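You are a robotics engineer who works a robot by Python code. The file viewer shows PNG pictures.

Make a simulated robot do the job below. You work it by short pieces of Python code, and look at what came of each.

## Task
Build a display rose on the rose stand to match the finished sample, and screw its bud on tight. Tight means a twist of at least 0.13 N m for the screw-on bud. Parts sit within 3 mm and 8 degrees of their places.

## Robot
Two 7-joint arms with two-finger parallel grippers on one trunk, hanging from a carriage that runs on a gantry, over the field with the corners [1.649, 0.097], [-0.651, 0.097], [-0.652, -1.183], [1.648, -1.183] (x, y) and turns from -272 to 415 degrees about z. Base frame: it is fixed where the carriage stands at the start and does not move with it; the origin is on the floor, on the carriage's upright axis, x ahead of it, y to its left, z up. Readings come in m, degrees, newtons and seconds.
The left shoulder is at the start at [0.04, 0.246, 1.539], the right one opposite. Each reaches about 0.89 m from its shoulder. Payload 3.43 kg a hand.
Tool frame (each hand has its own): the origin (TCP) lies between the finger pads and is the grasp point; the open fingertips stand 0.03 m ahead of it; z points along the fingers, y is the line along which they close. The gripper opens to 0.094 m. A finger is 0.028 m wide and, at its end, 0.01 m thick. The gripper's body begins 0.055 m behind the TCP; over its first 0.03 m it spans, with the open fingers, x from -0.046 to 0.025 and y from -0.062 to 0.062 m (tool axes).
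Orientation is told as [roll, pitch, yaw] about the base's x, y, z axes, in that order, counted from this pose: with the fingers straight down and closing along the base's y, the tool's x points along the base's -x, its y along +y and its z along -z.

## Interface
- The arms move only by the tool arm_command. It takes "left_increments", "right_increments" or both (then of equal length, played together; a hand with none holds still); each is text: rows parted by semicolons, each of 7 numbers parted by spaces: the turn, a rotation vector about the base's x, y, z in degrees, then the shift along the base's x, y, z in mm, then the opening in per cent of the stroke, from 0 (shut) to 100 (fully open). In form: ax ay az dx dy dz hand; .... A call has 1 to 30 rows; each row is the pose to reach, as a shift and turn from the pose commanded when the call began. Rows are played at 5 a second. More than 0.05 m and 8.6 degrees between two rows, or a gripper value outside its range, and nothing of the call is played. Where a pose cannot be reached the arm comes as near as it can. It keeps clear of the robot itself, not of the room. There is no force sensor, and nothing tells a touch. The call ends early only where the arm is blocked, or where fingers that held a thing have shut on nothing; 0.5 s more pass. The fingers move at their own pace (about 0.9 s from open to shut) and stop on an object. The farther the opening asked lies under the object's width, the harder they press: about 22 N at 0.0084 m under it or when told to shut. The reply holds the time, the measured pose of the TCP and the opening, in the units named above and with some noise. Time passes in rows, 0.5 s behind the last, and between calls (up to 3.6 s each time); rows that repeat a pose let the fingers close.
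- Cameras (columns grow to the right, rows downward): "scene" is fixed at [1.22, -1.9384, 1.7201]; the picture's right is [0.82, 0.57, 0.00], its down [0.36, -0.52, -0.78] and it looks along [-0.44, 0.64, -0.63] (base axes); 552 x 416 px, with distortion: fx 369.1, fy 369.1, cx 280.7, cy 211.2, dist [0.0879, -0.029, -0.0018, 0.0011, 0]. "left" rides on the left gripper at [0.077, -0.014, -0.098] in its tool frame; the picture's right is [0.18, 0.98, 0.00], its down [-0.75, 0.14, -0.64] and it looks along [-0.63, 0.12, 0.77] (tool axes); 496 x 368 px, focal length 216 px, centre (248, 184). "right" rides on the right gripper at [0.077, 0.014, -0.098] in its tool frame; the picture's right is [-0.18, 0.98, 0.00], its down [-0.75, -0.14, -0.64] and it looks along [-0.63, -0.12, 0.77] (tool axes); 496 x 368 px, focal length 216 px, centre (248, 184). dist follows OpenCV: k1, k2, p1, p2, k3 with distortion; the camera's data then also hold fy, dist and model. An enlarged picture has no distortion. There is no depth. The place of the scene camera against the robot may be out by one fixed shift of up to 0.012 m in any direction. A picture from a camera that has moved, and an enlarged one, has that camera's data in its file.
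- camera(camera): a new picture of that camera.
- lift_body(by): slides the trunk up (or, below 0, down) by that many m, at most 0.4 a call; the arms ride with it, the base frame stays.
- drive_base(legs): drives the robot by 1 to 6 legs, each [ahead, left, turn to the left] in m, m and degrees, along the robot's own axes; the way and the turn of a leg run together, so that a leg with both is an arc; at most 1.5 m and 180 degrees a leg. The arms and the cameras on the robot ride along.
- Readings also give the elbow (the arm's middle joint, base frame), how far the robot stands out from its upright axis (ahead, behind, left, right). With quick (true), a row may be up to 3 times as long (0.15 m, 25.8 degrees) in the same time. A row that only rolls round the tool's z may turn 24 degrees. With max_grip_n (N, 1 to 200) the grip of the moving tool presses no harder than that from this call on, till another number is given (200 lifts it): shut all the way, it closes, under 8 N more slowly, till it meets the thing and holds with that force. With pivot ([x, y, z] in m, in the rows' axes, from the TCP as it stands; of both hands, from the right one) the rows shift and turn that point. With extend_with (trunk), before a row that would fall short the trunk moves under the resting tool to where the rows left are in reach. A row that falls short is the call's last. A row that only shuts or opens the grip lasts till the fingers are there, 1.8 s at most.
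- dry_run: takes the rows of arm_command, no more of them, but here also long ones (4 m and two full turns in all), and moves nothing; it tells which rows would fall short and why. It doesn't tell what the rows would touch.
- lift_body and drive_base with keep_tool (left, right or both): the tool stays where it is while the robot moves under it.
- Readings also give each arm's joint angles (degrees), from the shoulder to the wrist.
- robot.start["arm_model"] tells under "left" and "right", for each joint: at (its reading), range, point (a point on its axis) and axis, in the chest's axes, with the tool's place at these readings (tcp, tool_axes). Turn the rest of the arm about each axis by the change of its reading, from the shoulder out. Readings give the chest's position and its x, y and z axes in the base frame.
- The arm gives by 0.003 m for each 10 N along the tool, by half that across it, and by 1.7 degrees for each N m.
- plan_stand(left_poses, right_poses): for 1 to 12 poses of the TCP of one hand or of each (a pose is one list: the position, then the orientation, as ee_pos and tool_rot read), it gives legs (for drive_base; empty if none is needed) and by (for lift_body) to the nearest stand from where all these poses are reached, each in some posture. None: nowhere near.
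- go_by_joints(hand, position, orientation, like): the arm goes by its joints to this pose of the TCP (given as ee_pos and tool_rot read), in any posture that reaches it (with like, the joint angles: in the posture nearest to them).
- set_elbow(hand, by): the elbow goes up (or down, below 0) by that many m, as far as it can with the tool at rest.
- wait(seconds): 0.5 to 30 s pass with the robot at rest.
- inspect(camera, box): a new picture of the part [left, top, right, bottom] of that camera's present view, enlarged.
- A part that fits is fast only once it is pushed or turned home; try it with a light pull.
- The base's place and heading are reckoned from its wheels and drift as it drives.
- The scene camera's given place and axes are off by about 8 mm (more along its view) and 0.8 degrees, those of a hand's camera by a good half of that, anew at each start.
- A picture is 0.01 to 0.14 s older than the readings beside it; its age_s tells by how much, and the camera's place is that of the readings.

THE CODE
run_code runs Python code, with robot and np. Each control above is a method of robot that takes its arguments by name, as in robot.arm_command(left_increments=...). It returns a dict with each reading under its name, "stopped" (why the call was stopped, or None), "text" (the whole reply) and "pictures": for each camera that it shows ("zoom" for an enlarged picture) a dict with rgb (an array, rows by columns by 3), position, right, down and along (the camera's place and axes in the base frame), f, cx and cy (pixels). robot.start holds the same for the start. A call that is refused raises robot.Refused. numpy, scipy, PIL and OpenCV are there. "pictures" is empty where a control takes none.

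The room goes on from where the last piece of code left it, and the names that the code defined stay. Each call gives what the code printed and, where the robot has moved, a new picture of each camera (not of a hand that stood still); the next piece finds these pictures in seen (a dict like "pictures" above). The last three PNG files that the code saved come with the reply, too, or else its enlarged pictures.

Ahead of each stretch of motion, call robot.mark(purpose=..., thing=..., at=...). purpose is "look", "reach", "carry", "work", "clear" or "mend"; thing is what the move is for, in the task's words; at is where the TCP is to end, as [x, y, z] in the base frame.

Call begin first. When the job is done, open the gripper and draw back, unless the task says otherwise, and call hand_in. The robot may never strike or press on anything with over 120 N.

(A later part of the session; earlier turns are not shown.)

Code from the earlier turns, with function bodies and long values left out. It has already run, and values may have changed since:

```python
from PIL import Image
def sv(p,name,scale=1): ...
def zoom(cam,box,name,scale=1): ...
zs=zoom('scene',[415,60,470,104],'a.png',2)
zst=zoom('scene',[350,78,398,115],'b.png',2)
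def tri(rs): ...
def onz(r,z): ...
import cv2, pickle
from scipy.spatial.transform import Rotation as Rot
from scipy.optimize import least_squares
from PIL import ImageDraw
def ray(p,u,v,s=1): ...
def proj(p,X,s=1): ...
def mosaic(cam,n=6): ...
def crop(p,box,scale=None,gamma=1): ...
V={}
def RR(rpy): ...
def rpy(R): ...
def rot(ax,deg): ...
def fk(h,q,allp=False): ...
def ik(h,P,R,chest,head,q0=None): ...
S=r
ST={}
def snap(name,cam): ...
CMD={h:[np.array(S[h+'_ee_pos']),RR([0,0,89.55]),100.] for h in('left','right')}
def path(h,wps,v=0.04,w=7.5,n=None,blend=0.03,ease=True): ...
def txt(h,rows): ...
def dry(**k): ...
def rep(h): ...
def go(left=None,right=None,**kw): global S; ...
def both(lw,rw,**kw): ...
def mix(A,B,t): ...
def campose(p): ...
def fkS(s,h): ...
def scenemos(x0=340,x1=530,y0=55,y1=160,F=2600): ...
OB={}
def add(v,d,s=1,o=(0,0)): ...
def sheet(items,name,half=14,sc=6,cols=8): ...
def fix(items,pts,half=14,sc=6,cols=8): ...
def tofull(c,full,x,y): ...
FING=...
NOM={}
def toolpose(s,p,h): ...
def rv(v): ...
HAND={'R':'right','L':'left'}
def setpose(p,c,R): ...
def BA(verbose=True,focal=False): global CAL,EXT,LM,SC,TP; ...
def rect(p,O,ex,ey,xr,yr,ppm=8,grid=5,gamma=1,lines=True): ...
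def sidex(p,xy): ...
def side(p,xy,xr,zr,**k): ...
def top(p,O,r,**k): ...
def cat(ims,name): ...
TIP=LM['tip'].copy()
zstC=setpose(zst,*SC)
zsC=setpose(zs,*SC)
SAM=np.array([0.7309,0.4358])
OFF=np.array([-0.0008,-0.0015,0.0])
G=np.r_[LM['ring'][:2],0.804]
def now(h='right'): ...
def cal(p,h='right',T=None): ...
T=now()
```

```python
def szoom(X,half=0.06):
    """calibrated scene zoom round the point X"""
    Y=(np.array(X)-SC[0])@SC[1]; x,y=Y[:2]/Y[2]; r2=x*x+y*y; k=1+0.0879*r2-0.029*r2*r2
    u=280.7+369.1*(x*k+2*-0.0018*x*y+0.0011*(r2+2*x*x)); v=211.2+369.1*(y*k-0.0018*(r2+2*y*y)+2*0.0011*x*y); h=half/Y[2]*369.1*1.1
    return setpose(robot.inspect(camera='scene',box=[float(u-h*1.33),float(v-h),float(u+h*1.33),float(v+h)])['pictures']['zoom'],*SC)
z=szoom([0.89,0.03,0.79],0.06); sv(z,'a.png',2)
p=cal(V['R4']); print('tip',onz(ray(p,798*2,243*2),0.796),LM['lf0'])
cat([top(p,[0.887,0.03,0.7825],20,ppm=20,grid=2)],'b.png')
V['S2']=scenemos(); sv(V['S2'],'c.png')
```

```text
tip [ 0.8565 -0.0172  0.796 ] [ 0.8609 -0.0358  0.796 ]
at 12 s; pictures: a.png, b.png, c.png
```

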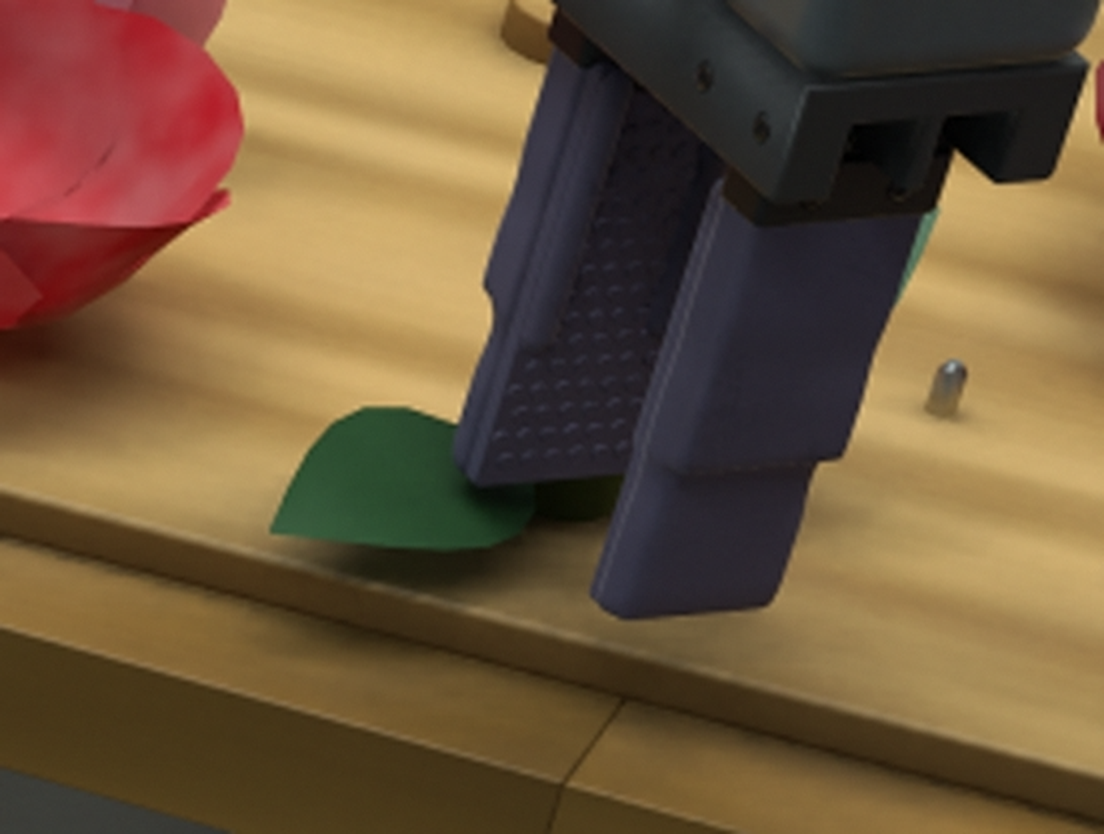

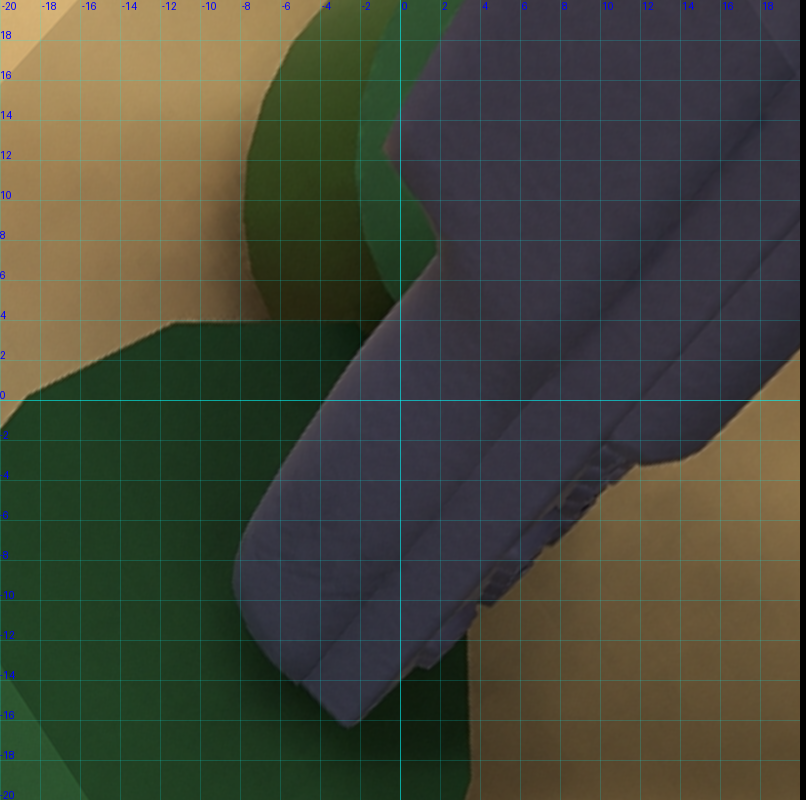

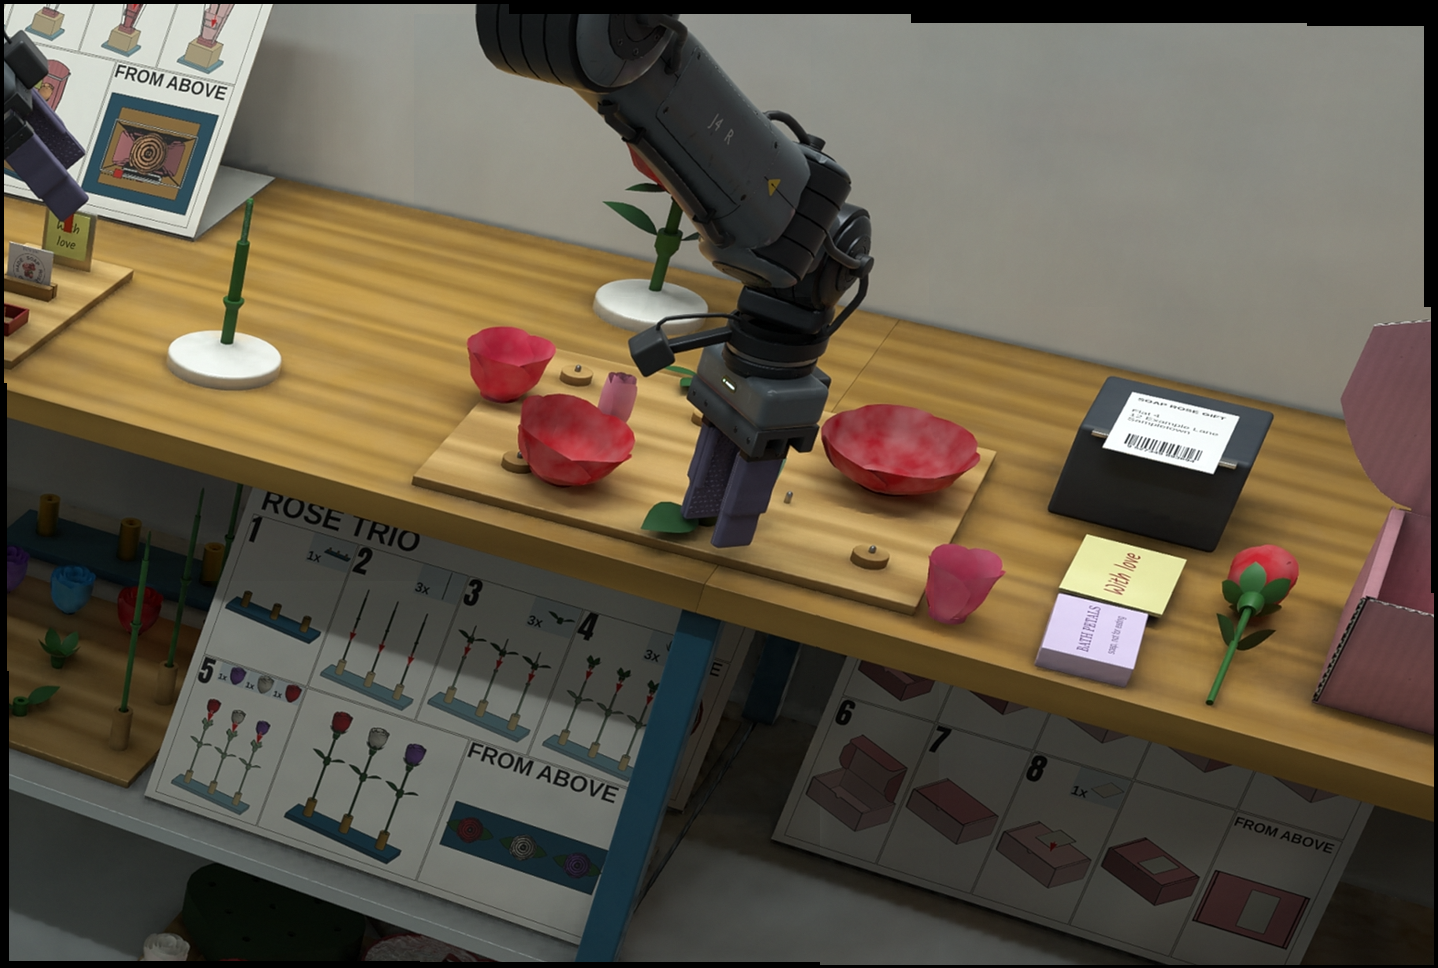

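```python
P=CMD['right'][0]
robot.mark(purpose='mend',thing='leaf piece',at=[0.898,0.045,0.85])
go(right=path('right',[((P[0],P[1],0.85),None,None),((0.898,0.045,0.85),RR([0,0,55]),42)],v=0.02,blend=0.012))
snap('R5','right'); T=now(); print(T[0],rpy(T[1]))
cat([top(cal(V['R5']),[0.897,0.044,0.7825],75,ppm=6,grid=10),top(cal(V['R5']),[0.897,0.044,0.7825],20,ppm=18,grid=2)],'a.png'); z=szoom([0.897,0.044,0.79],0.06); sv(z,'b.png',2)
```

```text
t 13.8 stopped None {"right joints allow a turn about the tool's z of": [50.0, -340.0]} chest [0.5439, -0.1906, 1.5389]
right pos [0.8982, 0.043, 0.8498] rot [0.0, 0.0, 54.8] w 0.0389 | err mm [ 0.2 -2.  -0.2] deg [ 0.   0.  -0.2] q [-22.3, -1.4, 20.2, 87.7, -15.2, -65.5, 29.3]
[0.8976 0.0428 0.85  ] [-0.0217  0.0191 54.774 ]
at 14 s; pictures: scene, right, a.png, b.png
```

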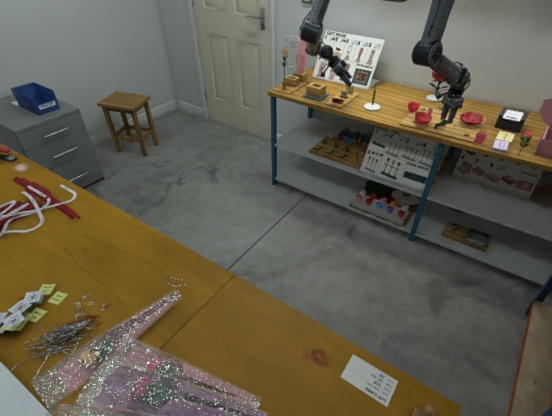

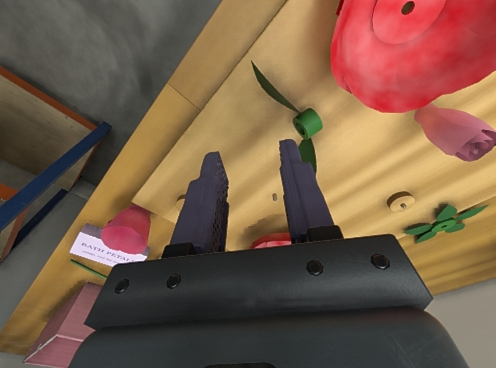

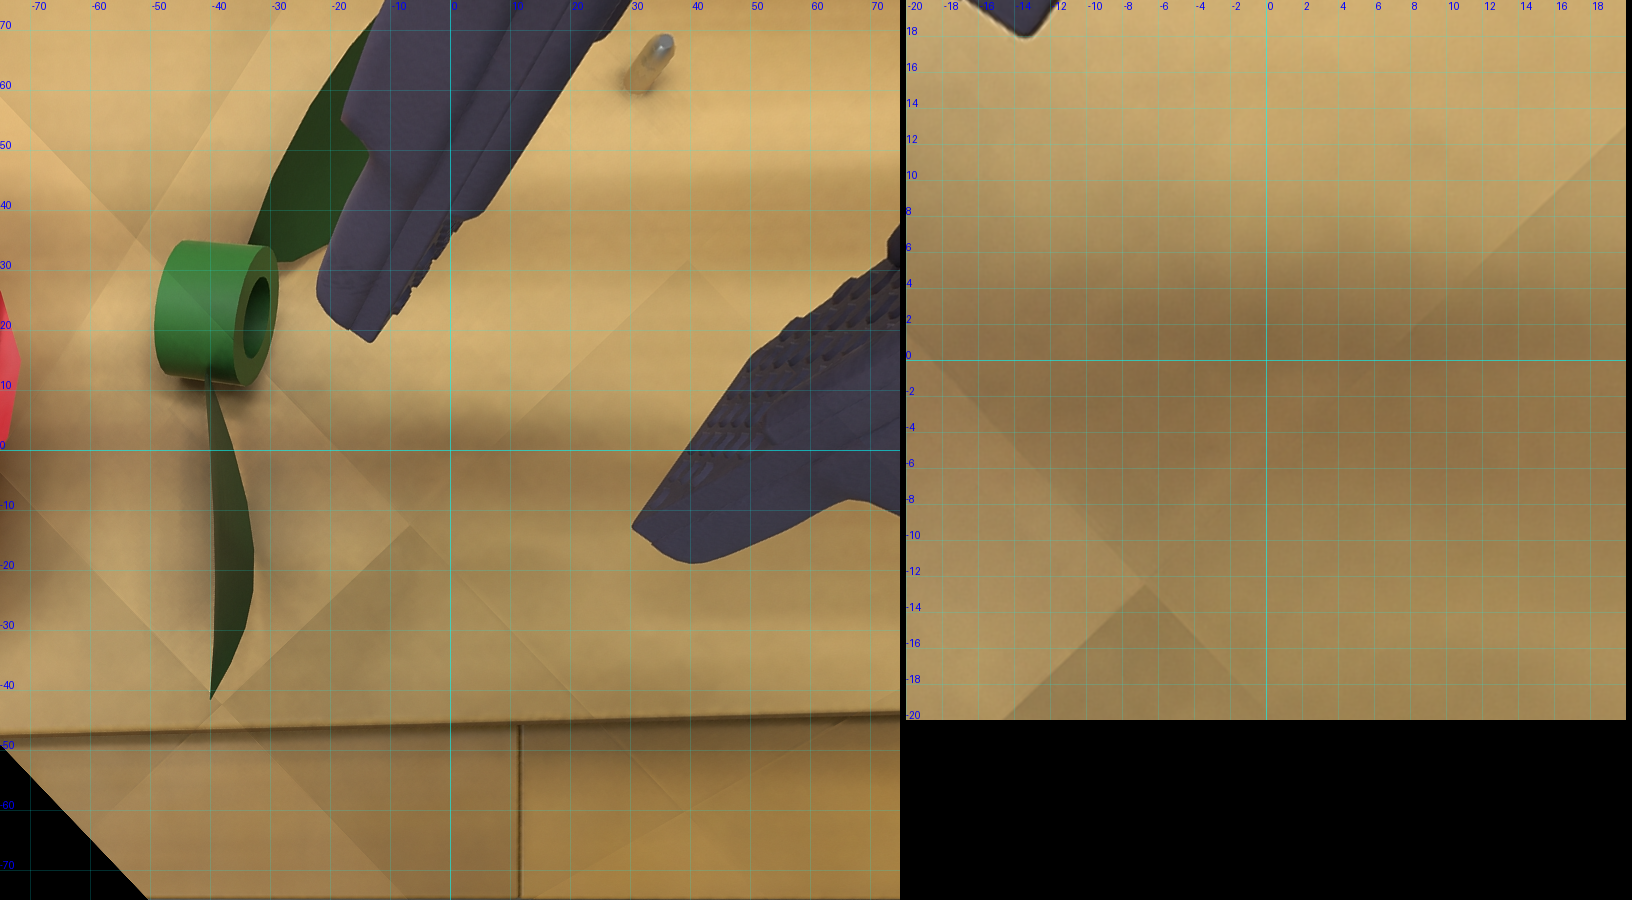

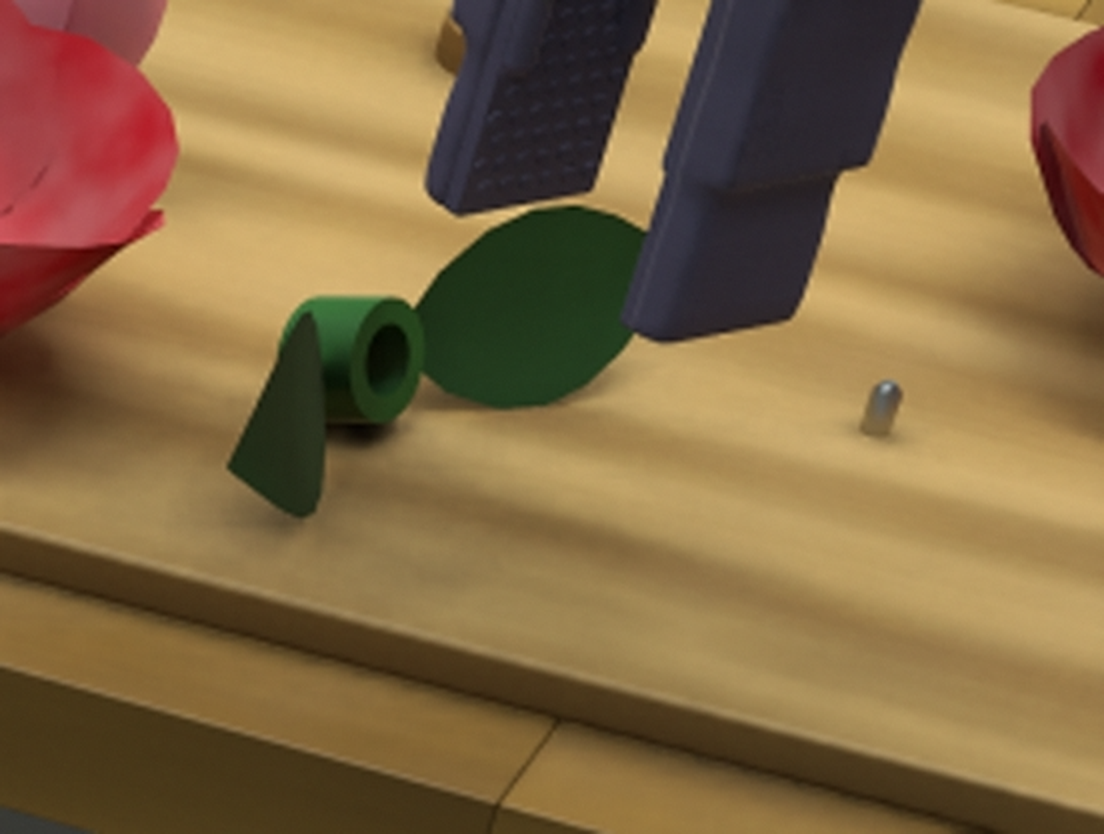

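```python
old=V['R5']; snap('R5','right'); print(np.abs(old['rgb'].astype(int)-V['R5']['rgb']).mean(), old['position'],V['R5']['position'])
sv(crop(V['R5'],[0,0,2976,1600],0.5),'a.png')
def hzoom(h,X,half,pose):
    """calibrated hand-camera zoom round X; pose=(c,R) of the camera"""
    Y=(np.array(X)-pose[0])@pose[1]; u,v=Y[:2]/Y[2]*216.1+[248,184]; k=max(half/Y[2]*216.1,30.7)
    u=np.clip(u,k*1.348,496-k*1.348); v=np.clip(v,k,368-k)
    return setpose(robot.inspect(camera=h,box=[float(u-k*1.348),float(v-k),float(u+k*1.348),float(v+k)])['pictures']['zoom'],*pose)
LC=campose(CAL['L3'])
zL=hzoom('left',[0.86,0.06,0.785],0.05,LC); sv(zL,'b.png',2)
zS=szoom([0.87,0.06,0.785],0.05); sv(zS,'c.png',2)
```

```text
5.037963632571035 [ 0.8408 -0.0117  0.9485] [ 0.8408 -0.0117  0.9485]
at 14 s; pictures: a.png, b.png, c.png
```

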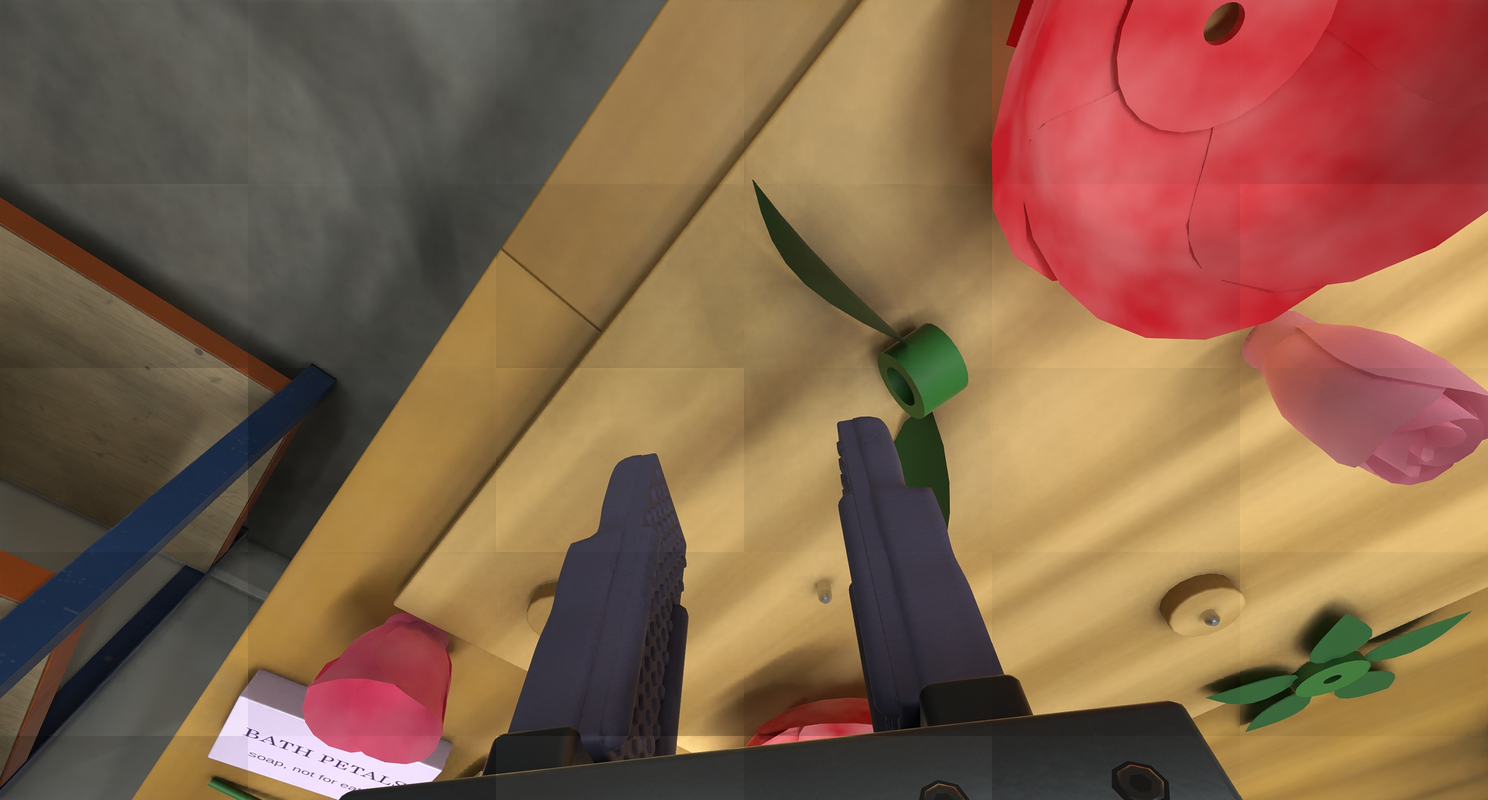

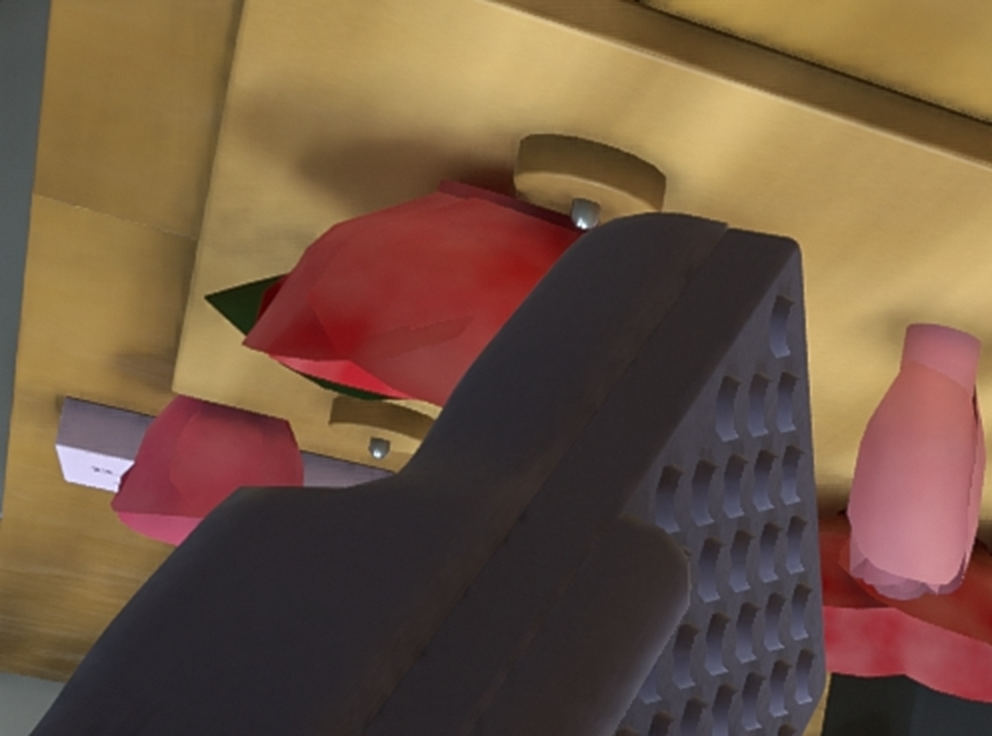

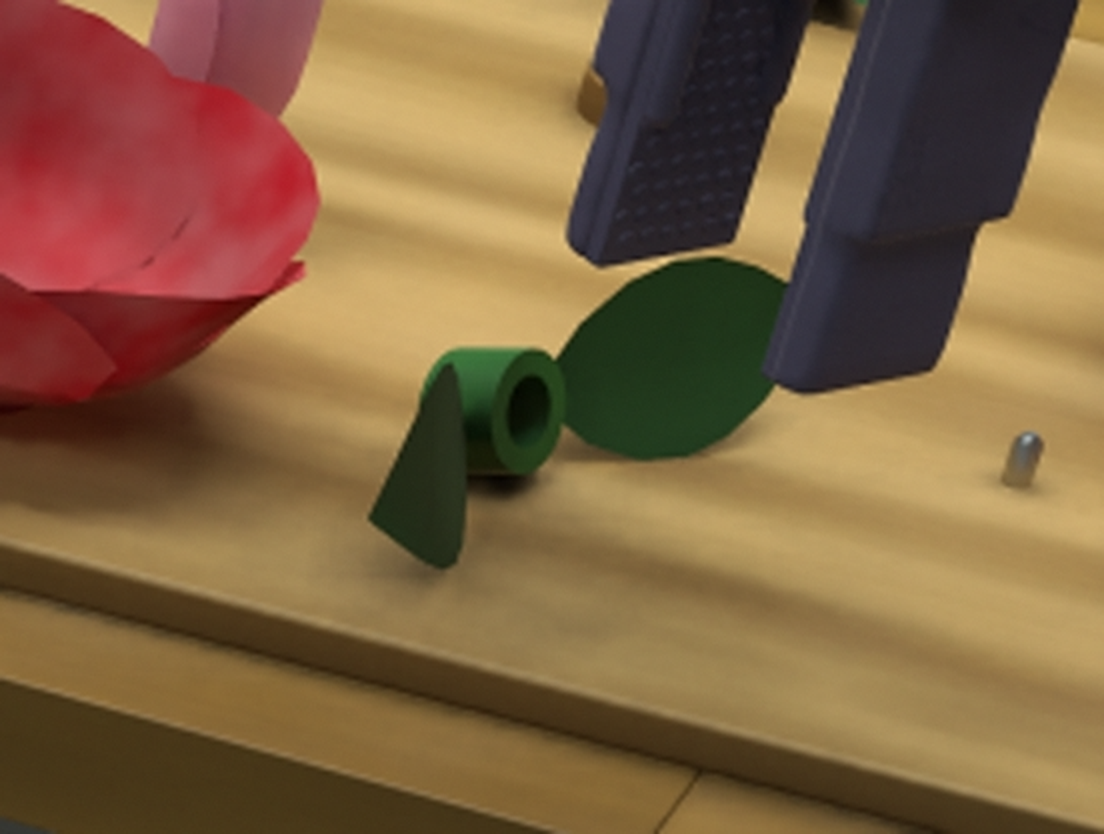

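```python
p5=cal(V['R5'])
tipn,e=tri([ray(p5,753*2,179*2),ray(zL,205,297,2),ray(zS,369,518,2)]); print('near tip',tipn,e)
rt,e=tri([ray(p5,901*2,385*2),ray(zS,529,411,2)]); print('ring top',rt,e)
def curve_tri(r1,p2,pts):
    best=None
    for a,b in zip(pts[:-1],pts[1:]):
        for t in np.linspace(0,1,30):
            X,e=tri([r1,ray(p2,*(np.array(a)+(np.array(b)-np.array(a))*t))])
            if best is None or e[0]<best[1]: best=(X,e[0])
    return best
c5=crop(p5,[1450,320,2000,870],2); sv(c5,'a.png')
cat([top(CAL['R3'],[.9066,.0089,0.79],55,ppm=8,grid=5)],'b.png')
```

```text
near tip [0.8565 0.0021 0.7872] [0.00034564873253952144, 0.00043450277471960425, 0.00030259367933583556]
ring top [0.8647 0.0662 0.7821] [0.0003308932706445188, 0.00033089327064461725]
at 14 s; pictures: a.png, b.png
```

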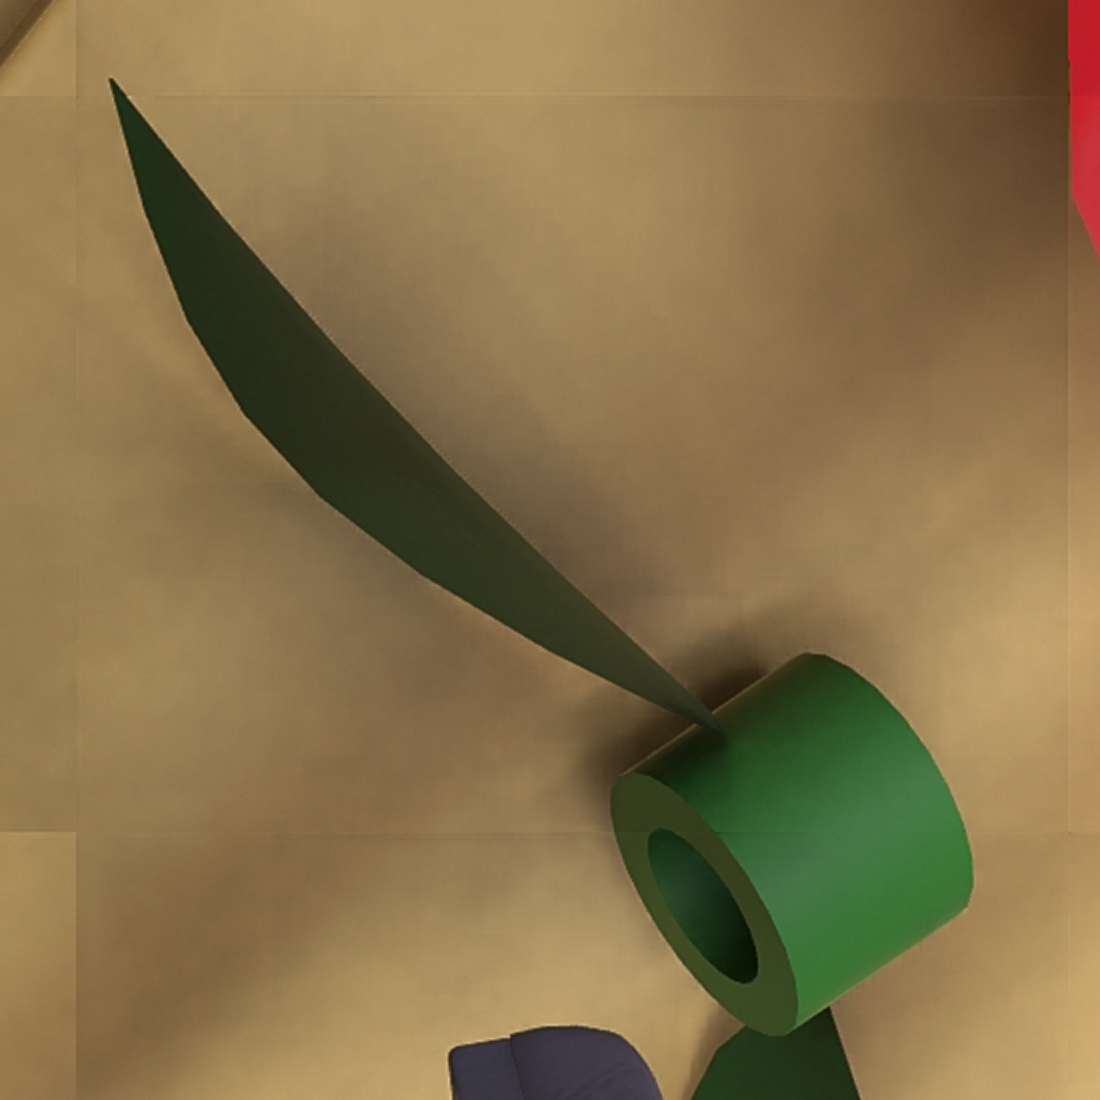

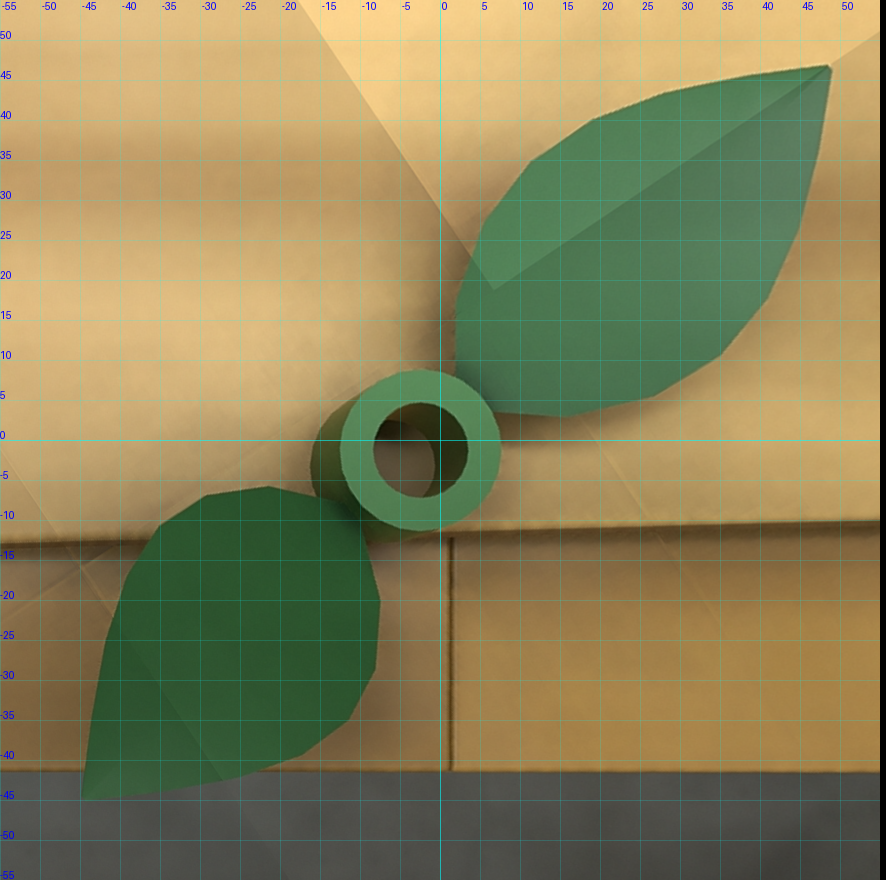

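```python
def pl(p,a,b,s=1):
    n=np.cross(ray(p,*a,s)[1],ray(p,*b,s)[1]); return n/np.linalg.norm(n)
def unit(v): return np.array(v)/np.linalg.norm(v)
N=np.array([pl(c5,(622,773),(800,655)),pl(c5,(790,1032),(967,908)),pl(zS,(455,349),(535,348),2),pl(zS,(470,473),(522,474),2)])
ax=np.linalg.svd(N)[2][-1]; ax*=np.sign(ax[0]); print(ax,(tipn-rt)@ax)
ex=unit((tipn-rt)-ax*((tipn-rt)@ax)); Rp=np.c_[ex,np.cross(ax,ex),ax]; Op=rt-0.0144*ax
chest=np.array(S['chest position'])
for phi in (25,35,45,55):
    Rg=RR([0,-phi,90]); Pg=np.array([0.859,0.035,0.772+0.014*np.sin(np.radians(phi))])-0.03*Rg[:,2]
    print(phi,'grasp',ik('right',Pg,Rg,chest,89.55)[:2])
    for zb_ in (0.8192,0.92):
        Rf=Rp.T@Rg; Pf=np.r_[TIP[:2],zb_]+Rp.T@(Pg-Op)
        print('   ',Pf,Rf[:,2],Rf[:,0],ik('right',Pf,Rf,chest,89.55,[0,0,-60,40,0,0,0]))
```

```text
[ 0.8739 -0.3062  0.3775] 0.014330869727267095
25 grasp (array([-32.4644,  12.6644,  -2.9846,  80.7991,  -4.7826, -22.4338,
        13.7345]), np.float64(0.0032658116962362973))
    [0.5072 0.0957 0.8507] [-0.3946  0.7886 -0.4715] [0.858  0.4999 0.118 ] (array([ -21.181 ,  -11.5258,  -16.8798,   58.4296,   -5.0558,   17.9945,
       -120.7975]), np.float64(0.00624642834685261), array([ 0.7131, -0.2433,  1.2202]))
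    [0.5072 0.0957 0.9515] [-0.3946  0.7886 -0.4715] [0.858  0.4999 0.118 ] (array([ -29.969 ,   -0.8089,  -33.4279,   87.4899,    9.8138,    1.227 ,
       -111.1214]), np.float64(0.004404510130843083), array([ 0.7672, -0.2989,  1.2326]))
35 grasp (array([-34.0636,  12.8005,  -4.8224,  77.2953,  -0.2732,  -7.6258,
        13.3347]), np.float64(0.003955447778994071))
    [0.5115 0.0967 0.8519] [-0.5376  0.6898 -0.4849] [0.7765 0.6292 0.0343] (array([ -20.2994,   -9.1598,  -11.9511,   61.0167,  -19.1202,    9.9034,
       -122.545 ]), np.float64(0.005515601811233805), array([ 0.7294, -0.2391,  1.2155]))
    [0.5115 0.0967 0.9527] [-0.5376  0.6898 -0.4849] [0.7765 0.6292 0.0343] (array([ -28.6984,    2.9197,  -29.2702,   90.3683,   -3.9915,   -4.2818,
       -107.1953]), np.float64(0.003925592997364126), array([ 0.7913, -0.2915,  1.2283]))
45 grasp (array([-33.7533,  11.8467,  -5.7174,  71.0303,   3.038 ,   8.0065,
        12.8214]), np.float64(0.004845624648410695))
    [0.5153 0.0986 0.8526] [-0.6643  0.5701 -0.4835] [ 0.6713  0.7395 -0.0504] (array([ -17.0841,  -10.2232,   -1.5234,   58.809 ,  -35.9591,    0.6049,
       -127.7532]), np.float64(0.0051804898376458155), array([ 0.7289, -0.2201,  1.2111]))
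    [0.5153 0.0986 0.9534] [-0.6643  0.5701 -0.4835] [ 0.6713  0.7395 -0.0504] (array([ -26.0163,    4.9371,  -24.1077,   90.4614,  -19.383 ,   -7.8134,
       -102.8394]), np.float64(0.003616507597101882), array([ 0.8059, -0.2756,  1.222 ]))
55 grasp (array([-31.2993,   9.6774,  -4.7522,  61.6959,   4.1365,  24.654 ,
        11.4279]), np.float64(0.006210914630482875))
    [0.5185 0.1012 0.8527] [-0.7708  0.433  -0.4674] [ 0.5458  0.8272 -0.1336] (array([ -10.6952,  -12.7744,   12.4931,   51.5313,  -51.3957,  -11.943 ,
       -135.0437]), np.float64(0.005112400043233995), array([ 0.7218, -0.1836,  1.2071]))
    [0.5185 0.1012 0.9535] [-0.7708  0.433  -0.4674] [ 0.5458  0.8272 -0.1336] (array([-21.8623,   4.8433, -18.0092,  87.4774, -36.0292,  -9.9905,
       -99.7122]), np.float64(0.0035208640470833666), array([ 0.8086, -0.2511,  1.2137]))
at 14 s; pictures: none, as the robot has not moved
```

```python
OFF=np.array([-0.0006,-0.002,0.0])
Rg=RR([0,-35,90]); Pg=np.array([0.859,0.035,0.780])-0.03*Rg[:,2]
rows=path('right',[(Pg-0.042*Rg[:,2]-OFF,Rg,24)],v=0.03)
r=dry(right=rows)
if 'every row' in r['text']:
    robot.mark(purpose='mend',thing='leaf piece',at=Pg.tolist())
    go(right=rows); snap('R6','right'); T=now(); print(T[0]-CMD['right'][0],rpy(T[1]))
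    p6=cal(V['R6']); print(proj(p6,tipn)/2,proj(p6,rt)/2); sv(crop(p6,[0,0,2976,1600],0.5),'a.png')
```

```text
every row is in reach
t 16.2 stopped None {"right joints allow a turn about the tool's z of": [70.0, -270.0]} chest [0.5439, -0.1906, 1.5389]
right pos [0.8594, -0.0057, 0.8389] rot [-0.1, -34.8, 90.0] w 0.022 | err mm [-0.2 -1.4 -0.1] deg [-0.2  -0.08 -0.06] q [-41.5, 6.5, 4.7, 87.3, -6.4, -11.0, 6.0]
[-0.0011 -0.0016  0.0007] [ -0.0901 -34.7514  89.9316]
[746.3867 362.3523] [750.7963 456.0226]
at 16 s; pictures: scene, right, a.png
```

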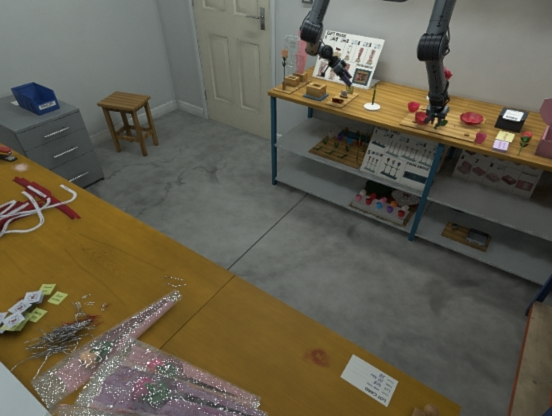

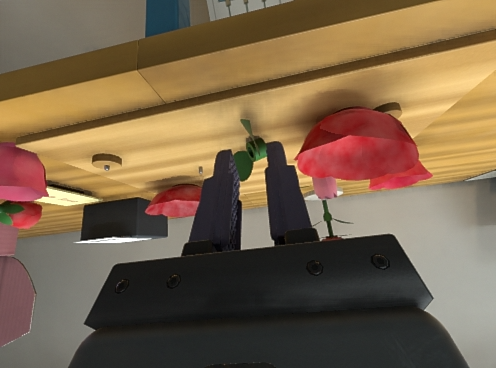

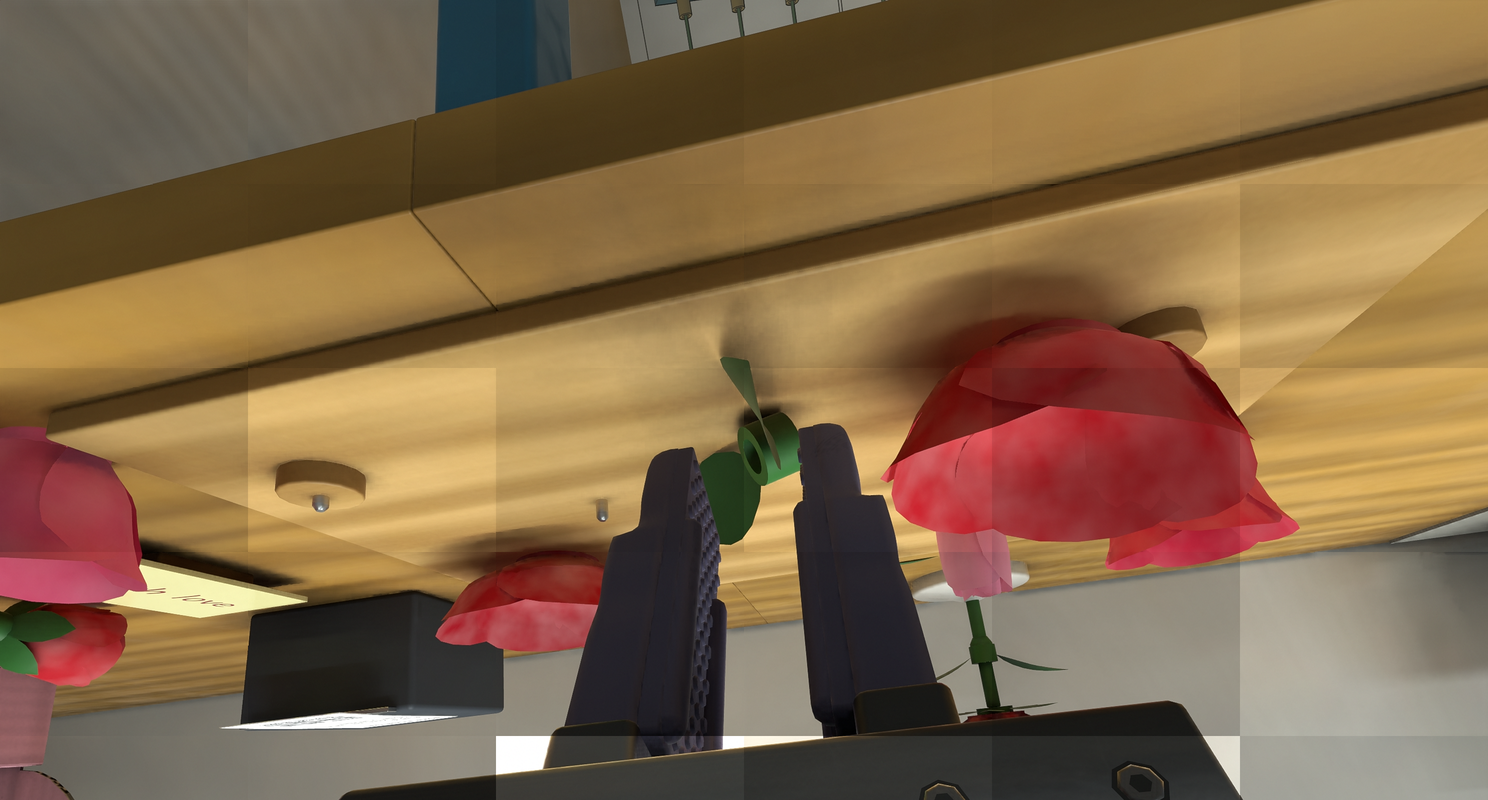

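```python
print('top',tri([ray(p6,780*2,468*2),ray(zS,449,363,2)]),'bot',tri([ray(p6,721*2,357*2),ray(zS,443,569,2)]))
print(curve_tri(ray(p6,780*2,468*2),c5,[(110,78),(235,235),(400,415),(560,570),(720,728)]),curve_tri(ray(p6,721*2,357*2),c5,[(145,210),(187,320),(245,414),(320,496),(425,576),(555,654)]))
z=szoom([0.78,0.04,0.79],0.055); sv(z,'a.png',2); zc2=z
c62=crop(p6,[1700,560,2650,1250],1.2); sv(c62,'b.png')
c32=crop(CAL['R3'],[1800,0,2750,690],1.2); sv(c32,'c.png')
```

```text
top (array([0.8544, 0.0439, 0.7972]), [4.0097647287054454e-05, 4.0097647287120624e-05]) bot (array([0.8657, 0.0263, 0.7695]), [0.0004957554077651689, 0.0004957554077653141])
(array([0.8548, 0.0516, 0.7941]), 3.532683472833043e-05) (array([0.8671, 0.0374, 0.7618]), 3.407616198957168e-06)
at 16 s; pictures: a.png, b.png, c.png
```

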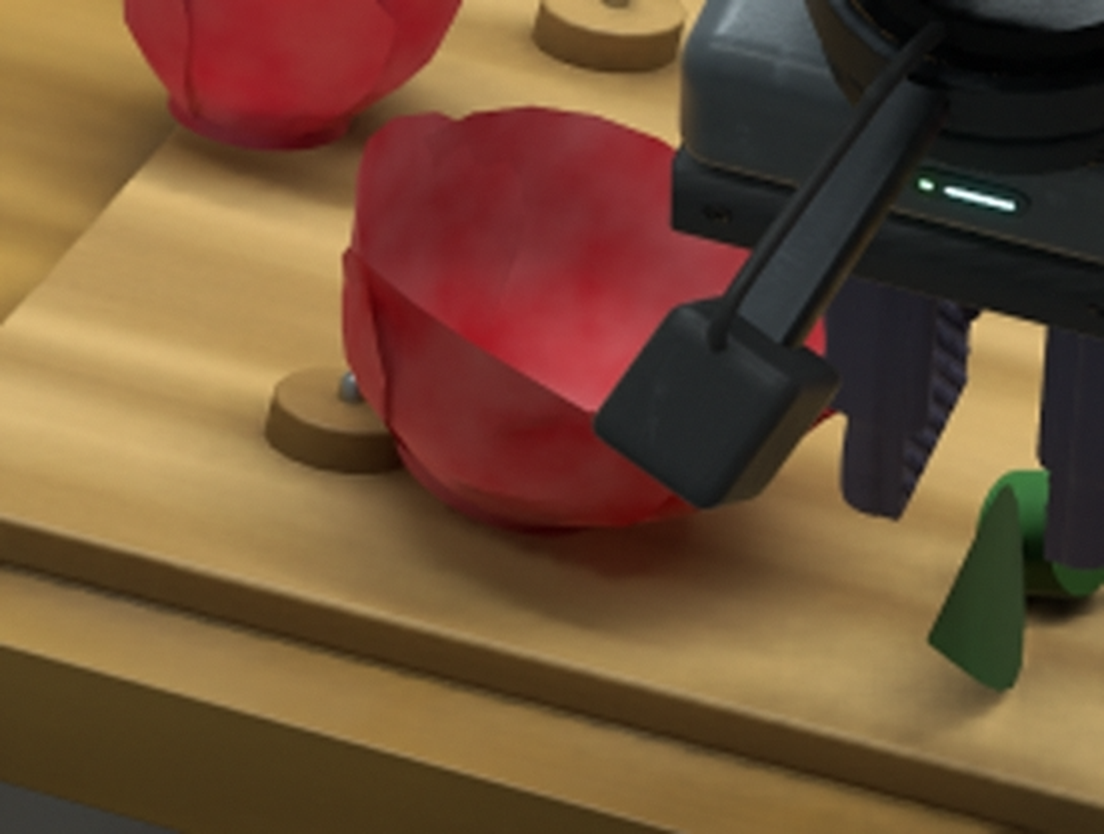

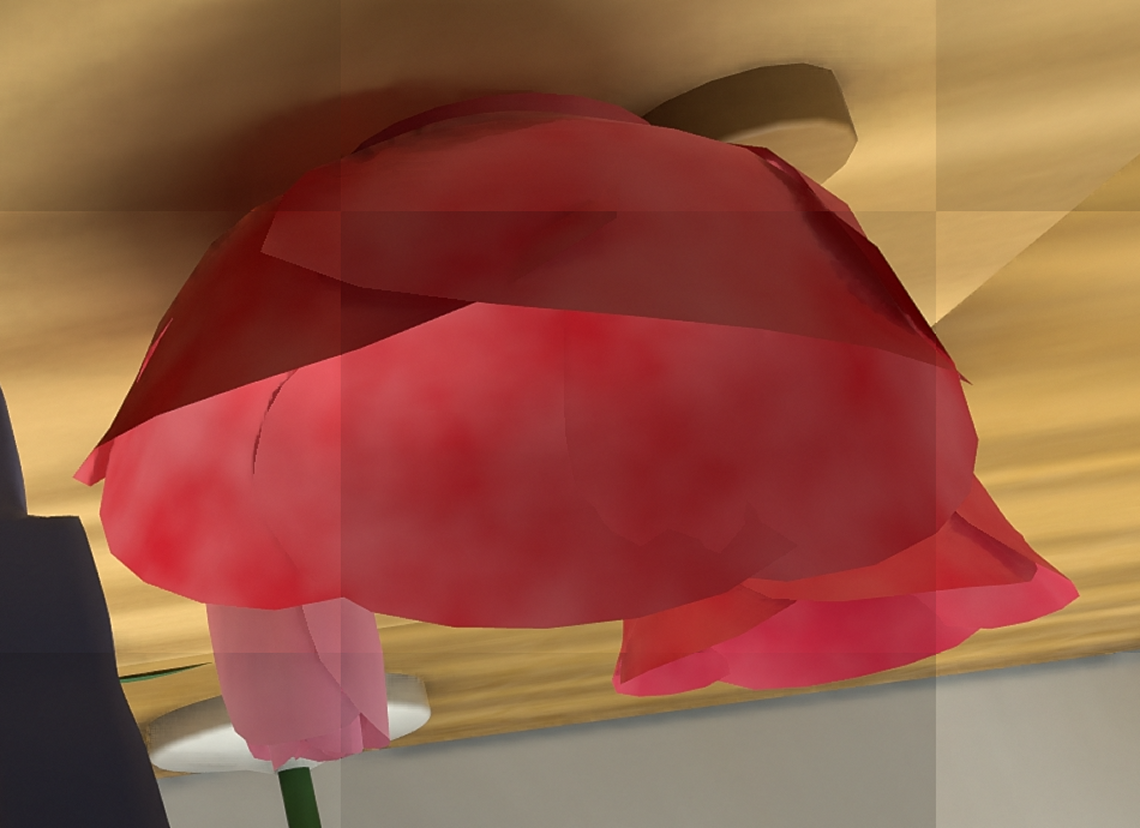

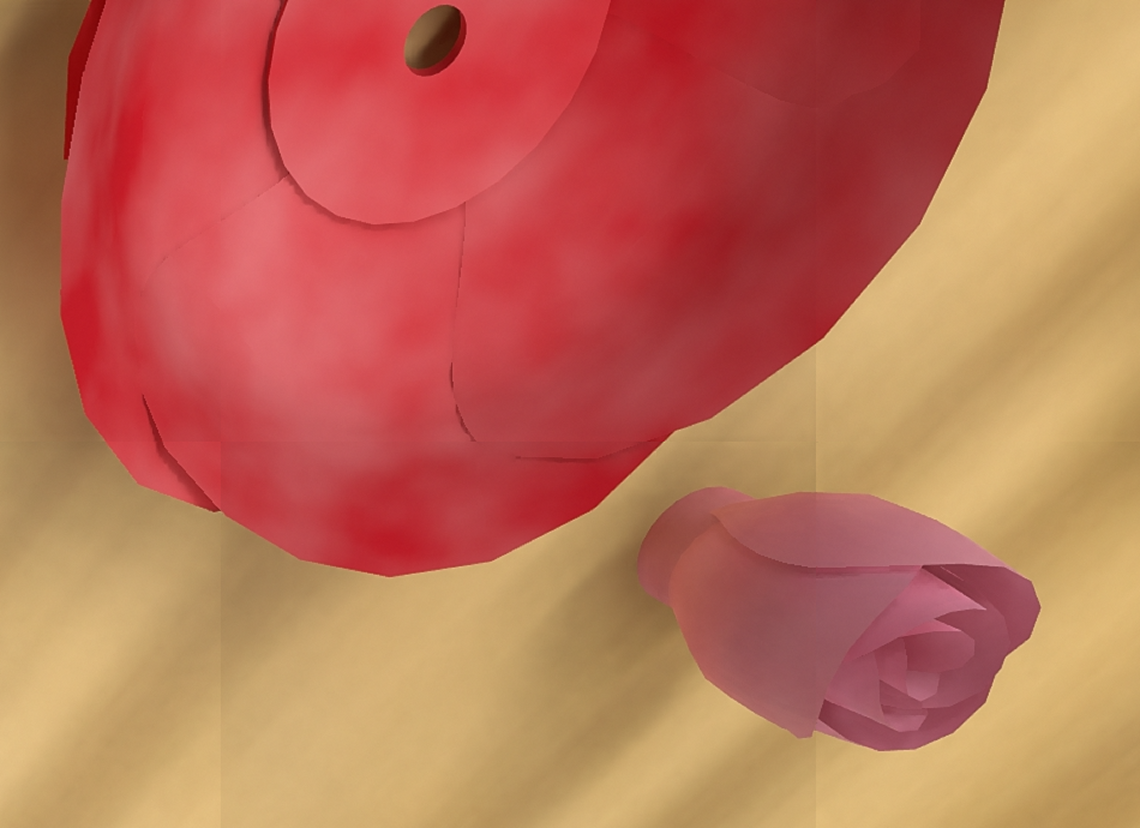

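```python
print('cup2 rim',tri([ray(c62,76,478),ray(c32,138,485)]))
Rg=rot('y',-18)@RR([0,-35,90]); Pg=np.array([0.8615,0.035,0.7835])-0.03*Rg[:,2]
OFF=np.array([-0.0008,-0.0018,0.0003])
def hold(h,g,n=1): return [(CMD[h][0],CMD[h][1],g)]*n
rows=path('right',[(Pg-0.026*Rg[:,2]-OFF,rot('y',-14)@RR([0,-35,90]),21),(Pg-OFF,Rg,20)],v=0.015,w=5,blend=0.006)
print('lowest corner',min((Pg+Rg@[sx*.014,sy*.0195,.03])[2] for sx in(1,-1) for sy in(1,-1)))
r=dry(right=rows)
if 'every row' in r['text']:
    go(right=rows+[(rows[-1][0],rows[-1][1],0)]); snap('R7','right'); T=now(); print(T[0]-CMD['right'][0],rpy(T[1]))
    p7=cal(V['R7']); sv(crop(p7,[900,500,2200,1500]),'a.png'); z=szoom([0.87,0.06,0.785],0.05); sv(z,'b.png',2)
```

```text
cup2 rim (array([0.8265, 0.0487, 0.8038]), [0.0004514792349852881, 0.00045147923498549907])
lowest corner 0.7698371181062983
every row is in reach
t 18.7 stopped None {"right joints allow a turn about the tool's z of": [50.0, -280.0]} chest [0.5439, -0.1906, 1.5389]
right pos [0.8536, 0.0183, 0.8072] rot [-21.7, -33.2, 102.1] w 0.0045 | err mm [-1.1 -1.3  0.6] deg [ 0.15 -0.02 -0.14] q [-33.2, -0.1, -1.0, 76.2, 15.5, -6.2, -12.3]
[-0.0012 -0.0008  0.0007] [-21.6608 -33.2462 102.0668]
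at 19 s; pictures: scene, right, a.png, b.png
```

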